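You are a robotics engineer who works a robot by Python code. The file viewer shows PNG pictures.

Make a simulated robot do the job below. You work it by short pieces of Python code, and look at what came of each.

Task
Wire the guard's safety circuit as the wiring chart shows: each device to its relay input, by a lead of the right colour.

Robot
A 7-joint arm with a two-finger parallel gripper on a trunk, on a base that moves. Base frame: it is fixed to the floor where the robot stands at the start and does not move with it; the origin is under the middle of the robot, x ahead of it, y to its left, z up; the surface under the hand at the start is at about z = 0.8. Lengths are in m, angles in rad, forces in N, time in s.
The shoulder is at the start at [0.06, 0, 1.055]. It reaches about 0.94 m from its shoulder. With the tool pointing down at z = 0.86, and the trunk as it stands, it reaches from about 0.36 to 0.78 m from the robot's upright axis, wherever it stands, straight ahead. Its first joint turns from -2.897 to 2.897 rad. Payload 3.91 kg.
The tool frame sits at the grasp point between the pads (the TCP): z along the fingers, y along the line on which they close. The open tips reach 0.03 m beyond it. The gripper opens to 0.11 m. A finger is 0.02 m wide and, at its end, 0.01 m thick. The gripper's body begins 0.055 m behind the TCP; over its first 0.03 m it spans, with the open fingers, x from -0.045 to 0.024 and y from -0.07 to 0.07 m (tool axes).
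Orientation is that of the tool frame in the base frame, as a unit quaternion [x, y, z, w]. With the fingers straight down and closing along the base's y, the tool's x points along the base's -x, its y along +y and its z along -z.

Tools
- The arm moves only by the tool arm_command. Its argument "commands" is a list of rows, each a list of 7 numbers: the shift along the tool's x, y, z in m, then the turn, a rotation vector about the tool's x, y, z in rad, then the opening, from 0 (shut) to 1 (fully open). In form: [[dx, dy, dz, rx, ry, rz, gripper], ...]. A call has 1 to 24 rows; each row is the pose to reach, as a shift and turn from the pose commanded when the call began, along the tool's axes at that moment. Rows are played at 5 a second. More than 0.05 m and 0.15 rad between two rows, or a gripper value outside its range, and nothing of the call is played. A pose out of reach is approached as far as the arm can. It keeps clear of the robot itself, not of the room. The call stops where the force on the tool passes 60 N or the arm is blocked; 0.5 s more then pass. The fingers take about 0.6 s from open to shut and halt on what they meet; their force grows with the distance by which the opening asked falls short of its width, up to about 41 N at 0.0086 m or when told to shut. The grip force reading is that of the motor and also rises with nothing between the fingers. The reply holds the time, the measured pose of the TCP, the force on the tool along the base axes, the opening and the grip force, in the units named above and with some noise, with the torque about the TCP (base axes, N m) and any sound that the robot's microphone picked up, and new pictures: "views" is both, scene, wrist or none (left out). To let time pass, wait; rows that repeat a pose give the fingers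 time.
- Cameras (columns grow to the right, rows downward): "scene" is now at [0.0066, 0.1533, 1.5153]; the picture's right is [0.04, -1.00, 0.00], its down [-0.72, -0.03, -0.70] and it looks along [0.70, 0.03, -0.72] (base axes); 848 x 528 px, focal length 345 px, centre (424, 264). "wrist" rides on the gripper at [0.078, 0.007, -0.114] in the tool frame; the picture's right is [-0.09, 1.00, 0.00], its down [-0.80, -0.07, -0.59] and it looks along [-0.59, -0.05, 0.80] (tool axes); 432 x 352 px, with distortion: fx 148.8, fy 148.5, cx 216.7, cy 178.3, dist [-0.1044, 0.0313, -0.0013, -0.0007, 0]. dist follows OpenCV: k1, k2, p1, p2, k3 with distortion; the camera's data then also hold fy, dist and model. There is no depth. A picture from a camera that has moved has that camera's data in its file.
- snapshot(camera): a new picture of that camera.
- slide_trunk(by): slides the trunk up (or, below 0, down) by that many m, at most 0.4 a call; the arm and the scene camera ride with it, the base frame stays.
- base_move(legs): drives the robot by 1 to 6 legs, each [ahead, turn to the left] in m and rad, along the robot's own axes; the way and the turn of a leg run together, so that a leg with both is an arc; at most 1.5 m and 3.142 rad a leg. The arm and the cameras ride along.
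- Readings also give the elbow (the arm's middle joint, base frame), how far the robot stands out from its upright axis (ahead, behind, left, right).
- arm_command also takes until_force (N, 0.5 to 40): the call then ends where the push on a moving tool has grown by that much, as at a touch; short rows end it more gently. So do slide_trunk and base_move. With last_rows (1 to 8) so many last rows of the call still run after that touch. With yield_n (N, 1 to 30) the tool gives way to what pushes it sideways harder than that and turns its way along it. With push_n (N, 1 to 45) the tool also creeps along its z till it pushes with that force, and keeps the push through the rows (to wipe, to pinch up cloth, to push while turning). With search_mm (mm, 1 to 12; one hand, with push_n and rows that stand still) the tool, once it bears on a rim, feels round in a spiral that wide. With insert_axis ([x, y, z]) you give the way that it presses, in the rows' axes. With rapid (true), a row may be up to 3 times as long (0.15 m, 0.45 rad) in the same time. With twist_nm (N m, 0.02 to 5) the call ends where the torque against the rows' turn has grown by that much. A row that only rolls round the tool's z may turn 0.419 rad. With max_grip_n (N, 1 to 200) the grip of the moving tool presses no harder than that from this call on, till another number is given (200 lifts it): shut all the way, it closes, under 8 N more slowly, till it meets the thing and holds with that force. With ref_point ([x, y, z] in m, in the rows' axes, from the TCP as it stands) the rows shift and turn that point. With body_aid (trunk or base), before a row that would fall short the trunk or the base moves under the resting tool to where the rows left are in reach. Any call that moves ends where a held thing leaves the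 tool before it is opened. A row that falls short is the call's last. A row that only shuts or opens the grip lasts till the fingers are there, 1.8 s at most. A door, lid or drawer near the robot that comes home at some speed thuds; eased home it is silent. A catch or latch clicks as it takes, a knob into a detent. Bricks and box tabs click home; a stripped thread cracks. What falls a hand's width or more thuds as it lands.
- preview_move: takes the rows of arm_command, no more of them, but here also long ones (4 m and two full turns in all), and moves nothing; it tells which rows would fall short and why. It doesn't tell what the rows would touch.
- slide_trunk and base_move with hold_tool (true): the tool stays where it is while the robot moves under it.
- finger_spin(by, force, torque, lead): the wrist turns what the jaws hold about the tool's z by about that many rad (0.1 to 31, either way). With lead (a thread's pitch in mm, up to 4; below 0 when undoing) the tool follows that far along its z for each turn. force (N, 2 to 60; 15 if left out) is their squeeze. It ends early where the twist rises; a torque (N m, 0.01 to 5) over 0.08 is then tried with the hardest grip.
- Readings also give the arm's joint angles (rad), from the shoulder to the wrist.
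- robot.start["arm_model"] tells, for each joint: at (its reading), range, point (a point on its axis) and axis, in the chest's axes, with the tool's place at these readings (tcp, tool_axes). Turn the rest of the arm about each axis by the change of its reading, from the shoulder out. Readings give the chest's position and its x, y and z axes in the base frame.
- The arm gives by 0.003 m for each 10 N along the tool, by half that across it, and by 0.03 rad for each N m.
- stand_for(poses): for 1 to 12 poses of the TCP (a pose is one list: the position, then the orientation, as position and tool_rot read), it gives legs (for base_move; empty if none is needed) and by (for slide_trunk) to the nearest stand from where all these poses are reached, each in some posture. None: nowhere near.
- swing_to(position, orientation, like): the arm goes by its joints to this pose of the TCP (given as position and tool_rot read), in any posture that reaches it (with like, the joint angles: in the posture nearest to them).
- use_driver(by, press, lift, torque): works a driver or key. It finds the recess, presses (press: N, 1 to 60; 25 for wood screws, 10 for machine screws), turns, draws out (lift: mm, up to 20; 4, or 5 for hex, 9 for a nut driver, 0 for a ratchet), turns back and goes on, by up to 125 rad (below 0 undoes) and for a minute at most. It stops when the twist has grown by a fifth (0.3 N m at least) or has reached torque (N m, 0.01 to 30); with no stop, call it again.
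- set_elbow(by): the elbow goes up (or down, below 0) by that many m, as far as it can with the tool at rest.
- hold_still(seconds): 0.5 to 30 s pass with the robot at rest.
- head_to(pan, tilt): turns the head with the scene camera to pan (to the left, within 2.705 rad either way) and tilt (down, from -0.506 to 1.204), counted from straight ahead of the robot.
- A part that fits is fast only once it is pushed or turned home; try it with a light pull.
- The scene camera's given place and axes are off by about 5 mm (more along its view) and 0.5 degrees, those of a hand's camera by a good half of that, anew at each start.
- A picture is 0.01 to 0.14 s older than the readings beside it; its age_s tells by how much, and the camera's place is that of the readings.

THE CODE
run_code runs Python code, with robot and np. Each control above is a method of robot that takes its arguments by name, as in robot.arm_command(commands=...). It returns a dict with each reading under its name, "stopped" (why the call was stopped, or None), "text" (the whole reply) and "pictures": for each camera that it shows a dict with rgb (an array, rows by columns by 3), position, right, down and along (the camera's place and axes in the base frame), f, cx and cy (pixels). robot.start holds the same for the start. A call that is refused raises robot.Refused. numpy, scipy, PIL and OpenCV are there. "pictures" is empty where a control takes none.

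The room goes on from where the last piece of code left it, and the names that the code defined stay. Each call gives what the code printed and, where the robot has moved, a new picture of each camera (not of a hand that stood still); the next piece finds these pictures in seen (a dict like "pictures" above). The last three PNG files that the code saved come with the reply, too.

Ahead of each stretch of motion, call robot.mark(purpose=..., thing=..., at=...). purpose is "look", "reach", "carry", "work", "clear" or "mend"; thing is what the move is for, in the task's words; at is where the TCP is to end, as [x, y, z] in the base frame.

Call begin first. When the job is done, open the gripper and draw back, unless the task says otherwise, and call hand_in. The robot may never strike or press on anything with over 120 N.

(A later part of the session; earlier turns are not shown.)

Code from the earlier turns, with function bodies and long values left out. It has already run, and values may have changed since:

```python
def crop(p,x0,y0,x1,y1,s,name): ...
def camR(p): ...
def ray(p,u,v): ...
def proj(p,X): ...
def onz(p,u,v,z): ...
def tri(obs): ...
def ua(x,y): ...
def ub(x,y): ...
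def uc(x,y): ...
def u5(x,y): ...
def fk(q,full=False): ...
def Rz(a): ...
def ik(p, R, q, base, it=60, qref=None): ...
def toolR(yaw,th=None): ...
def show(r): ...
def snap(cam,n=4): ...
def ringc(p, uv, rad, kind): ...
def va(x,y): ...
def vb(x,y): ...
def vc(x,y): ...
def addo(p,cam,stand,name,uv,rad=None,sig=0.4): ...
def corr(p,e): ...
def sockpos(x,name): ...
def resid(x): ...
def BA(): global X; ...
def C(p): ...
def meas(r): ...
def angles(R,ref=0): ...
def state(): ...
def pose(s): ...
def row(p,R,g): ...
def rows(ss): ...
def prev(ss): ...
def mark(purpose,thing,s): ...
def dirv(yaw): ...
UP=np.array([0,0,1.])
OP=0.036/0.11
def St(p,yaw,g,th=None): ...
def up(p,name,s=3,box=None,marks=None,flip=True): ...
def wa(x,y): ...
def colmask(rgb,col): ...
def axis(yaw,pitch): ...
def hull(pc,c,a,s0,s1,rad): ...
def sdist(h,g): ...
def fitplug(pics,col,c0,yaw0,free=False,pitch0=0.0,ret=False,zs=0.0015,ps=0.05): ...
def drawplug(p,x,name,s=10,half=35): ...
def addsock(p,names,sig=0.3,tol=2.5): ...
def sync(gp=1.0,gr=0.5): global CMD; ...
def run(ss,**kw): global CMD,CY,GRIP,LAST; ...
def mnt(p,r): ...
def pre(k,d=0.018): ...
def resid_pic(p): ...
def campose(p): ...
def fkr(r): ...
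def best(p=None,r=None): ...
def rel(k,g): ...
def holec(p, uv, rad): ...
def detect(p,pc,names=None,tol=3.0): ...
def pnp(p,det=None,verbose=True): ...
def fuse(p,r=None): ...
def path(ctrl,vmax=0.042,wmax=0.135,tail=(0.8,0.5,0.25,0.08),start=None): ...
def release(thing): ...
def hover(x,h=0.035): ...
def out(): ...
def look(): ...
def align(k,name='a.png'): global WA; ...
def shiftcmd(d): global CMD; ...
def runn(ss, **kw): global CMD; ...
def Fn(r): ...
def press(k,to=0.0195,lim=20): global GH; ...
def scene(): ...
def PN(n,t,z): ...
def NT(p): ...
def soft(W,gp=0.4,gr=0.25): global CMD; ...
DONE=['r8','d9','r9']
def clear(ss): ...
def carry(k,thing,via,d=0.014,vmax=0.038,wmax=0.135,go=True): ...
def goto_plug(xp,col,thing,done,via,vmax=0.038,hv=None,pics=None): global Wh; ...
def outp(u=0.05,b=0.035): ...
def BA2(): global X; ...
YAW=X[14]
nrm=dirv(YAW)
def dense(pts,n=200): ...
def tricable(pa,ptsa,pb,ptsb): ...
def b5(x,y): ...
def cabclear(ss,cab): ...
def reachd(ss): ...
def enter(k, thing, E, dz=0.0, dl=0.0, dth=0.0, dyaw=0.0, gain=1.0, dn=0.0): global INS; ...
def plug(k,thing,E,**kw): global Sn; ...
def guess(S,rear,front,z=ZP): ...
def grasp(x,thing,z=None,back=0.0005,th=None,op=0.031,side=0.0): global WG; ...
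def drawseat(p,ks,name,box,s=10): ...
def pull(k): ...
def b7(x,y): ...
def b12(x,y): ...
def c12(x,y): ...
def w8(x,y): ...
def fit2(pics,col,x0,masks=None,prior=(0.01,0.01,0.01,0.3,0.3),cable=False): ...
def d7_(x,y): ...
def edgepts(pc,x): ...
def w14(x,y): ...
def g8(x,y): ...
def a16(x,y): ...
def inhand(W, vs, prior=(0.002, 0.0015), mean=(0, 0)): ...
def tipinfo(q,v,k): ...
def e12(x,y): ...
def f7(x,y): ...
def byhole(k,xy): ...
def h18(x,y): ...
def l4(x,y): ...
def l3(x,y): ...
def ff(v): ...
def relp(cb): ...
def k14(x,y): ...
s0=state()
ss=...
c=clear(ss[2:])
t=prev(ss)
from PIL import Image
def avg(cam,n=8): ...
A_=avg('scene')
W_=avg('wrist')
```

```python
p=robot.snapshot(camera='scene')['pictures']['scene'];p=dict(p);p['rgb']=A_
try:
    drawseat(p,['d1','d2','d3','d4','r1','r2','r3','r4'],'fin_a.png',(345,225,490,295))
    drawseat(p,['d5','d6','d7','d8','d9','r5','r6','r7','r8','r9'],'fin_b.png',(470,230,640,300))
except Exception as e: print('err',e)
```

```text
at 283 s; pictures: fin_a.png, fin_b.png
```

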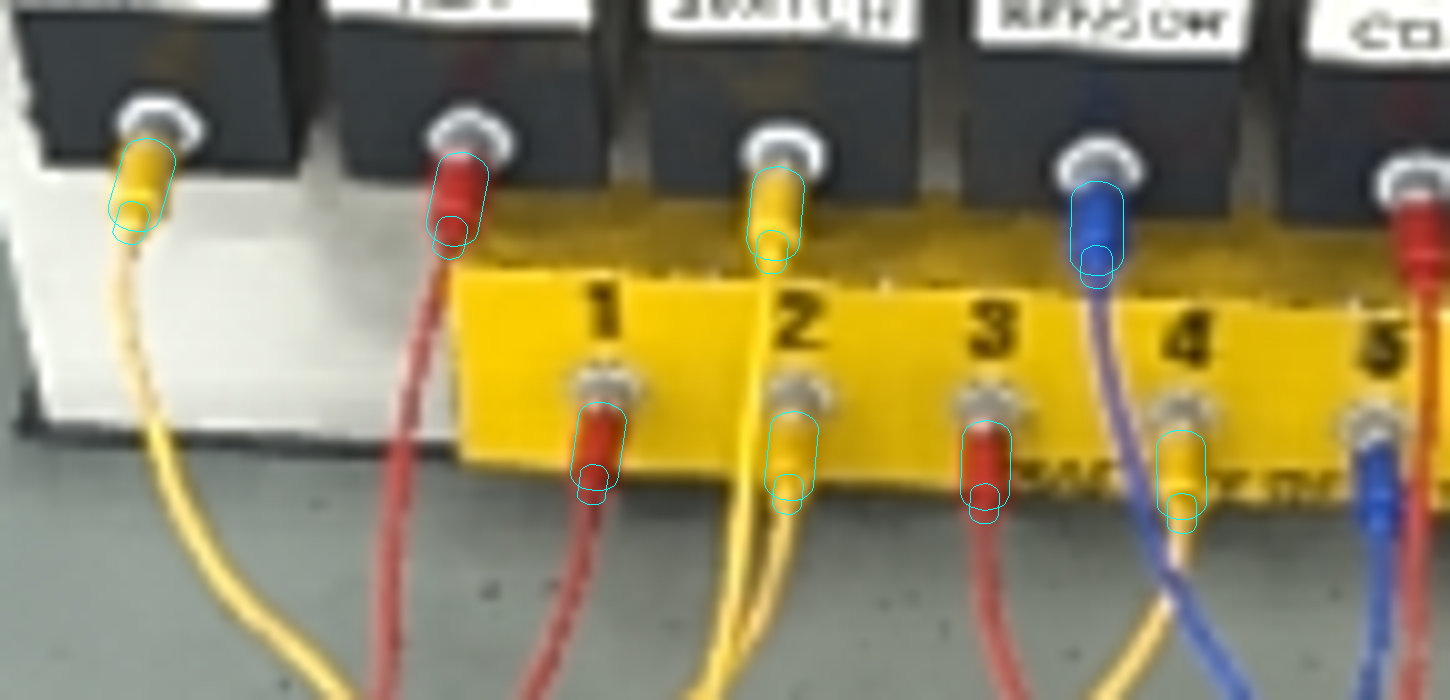

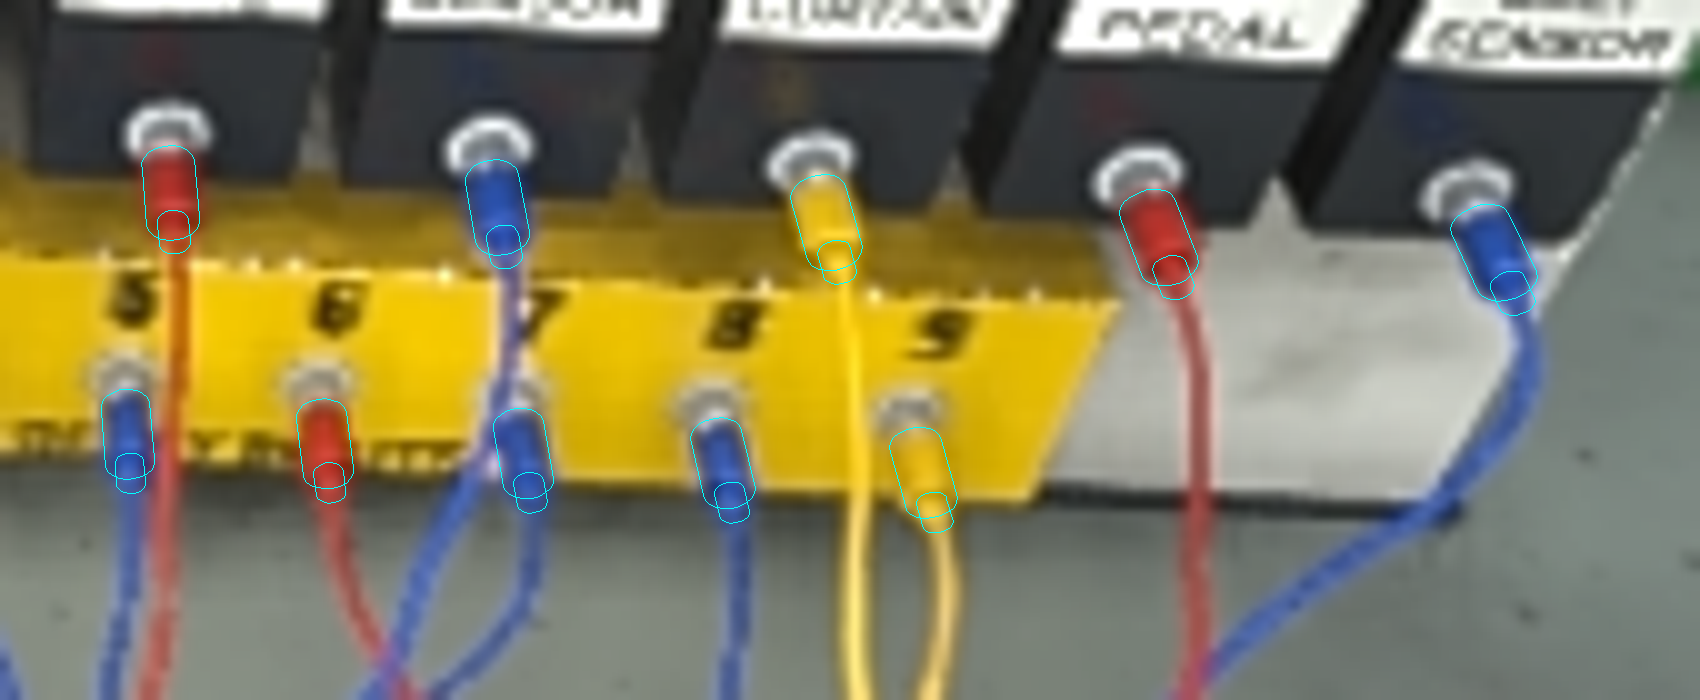

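Request:
hand_in()

```text
Handed in.
```

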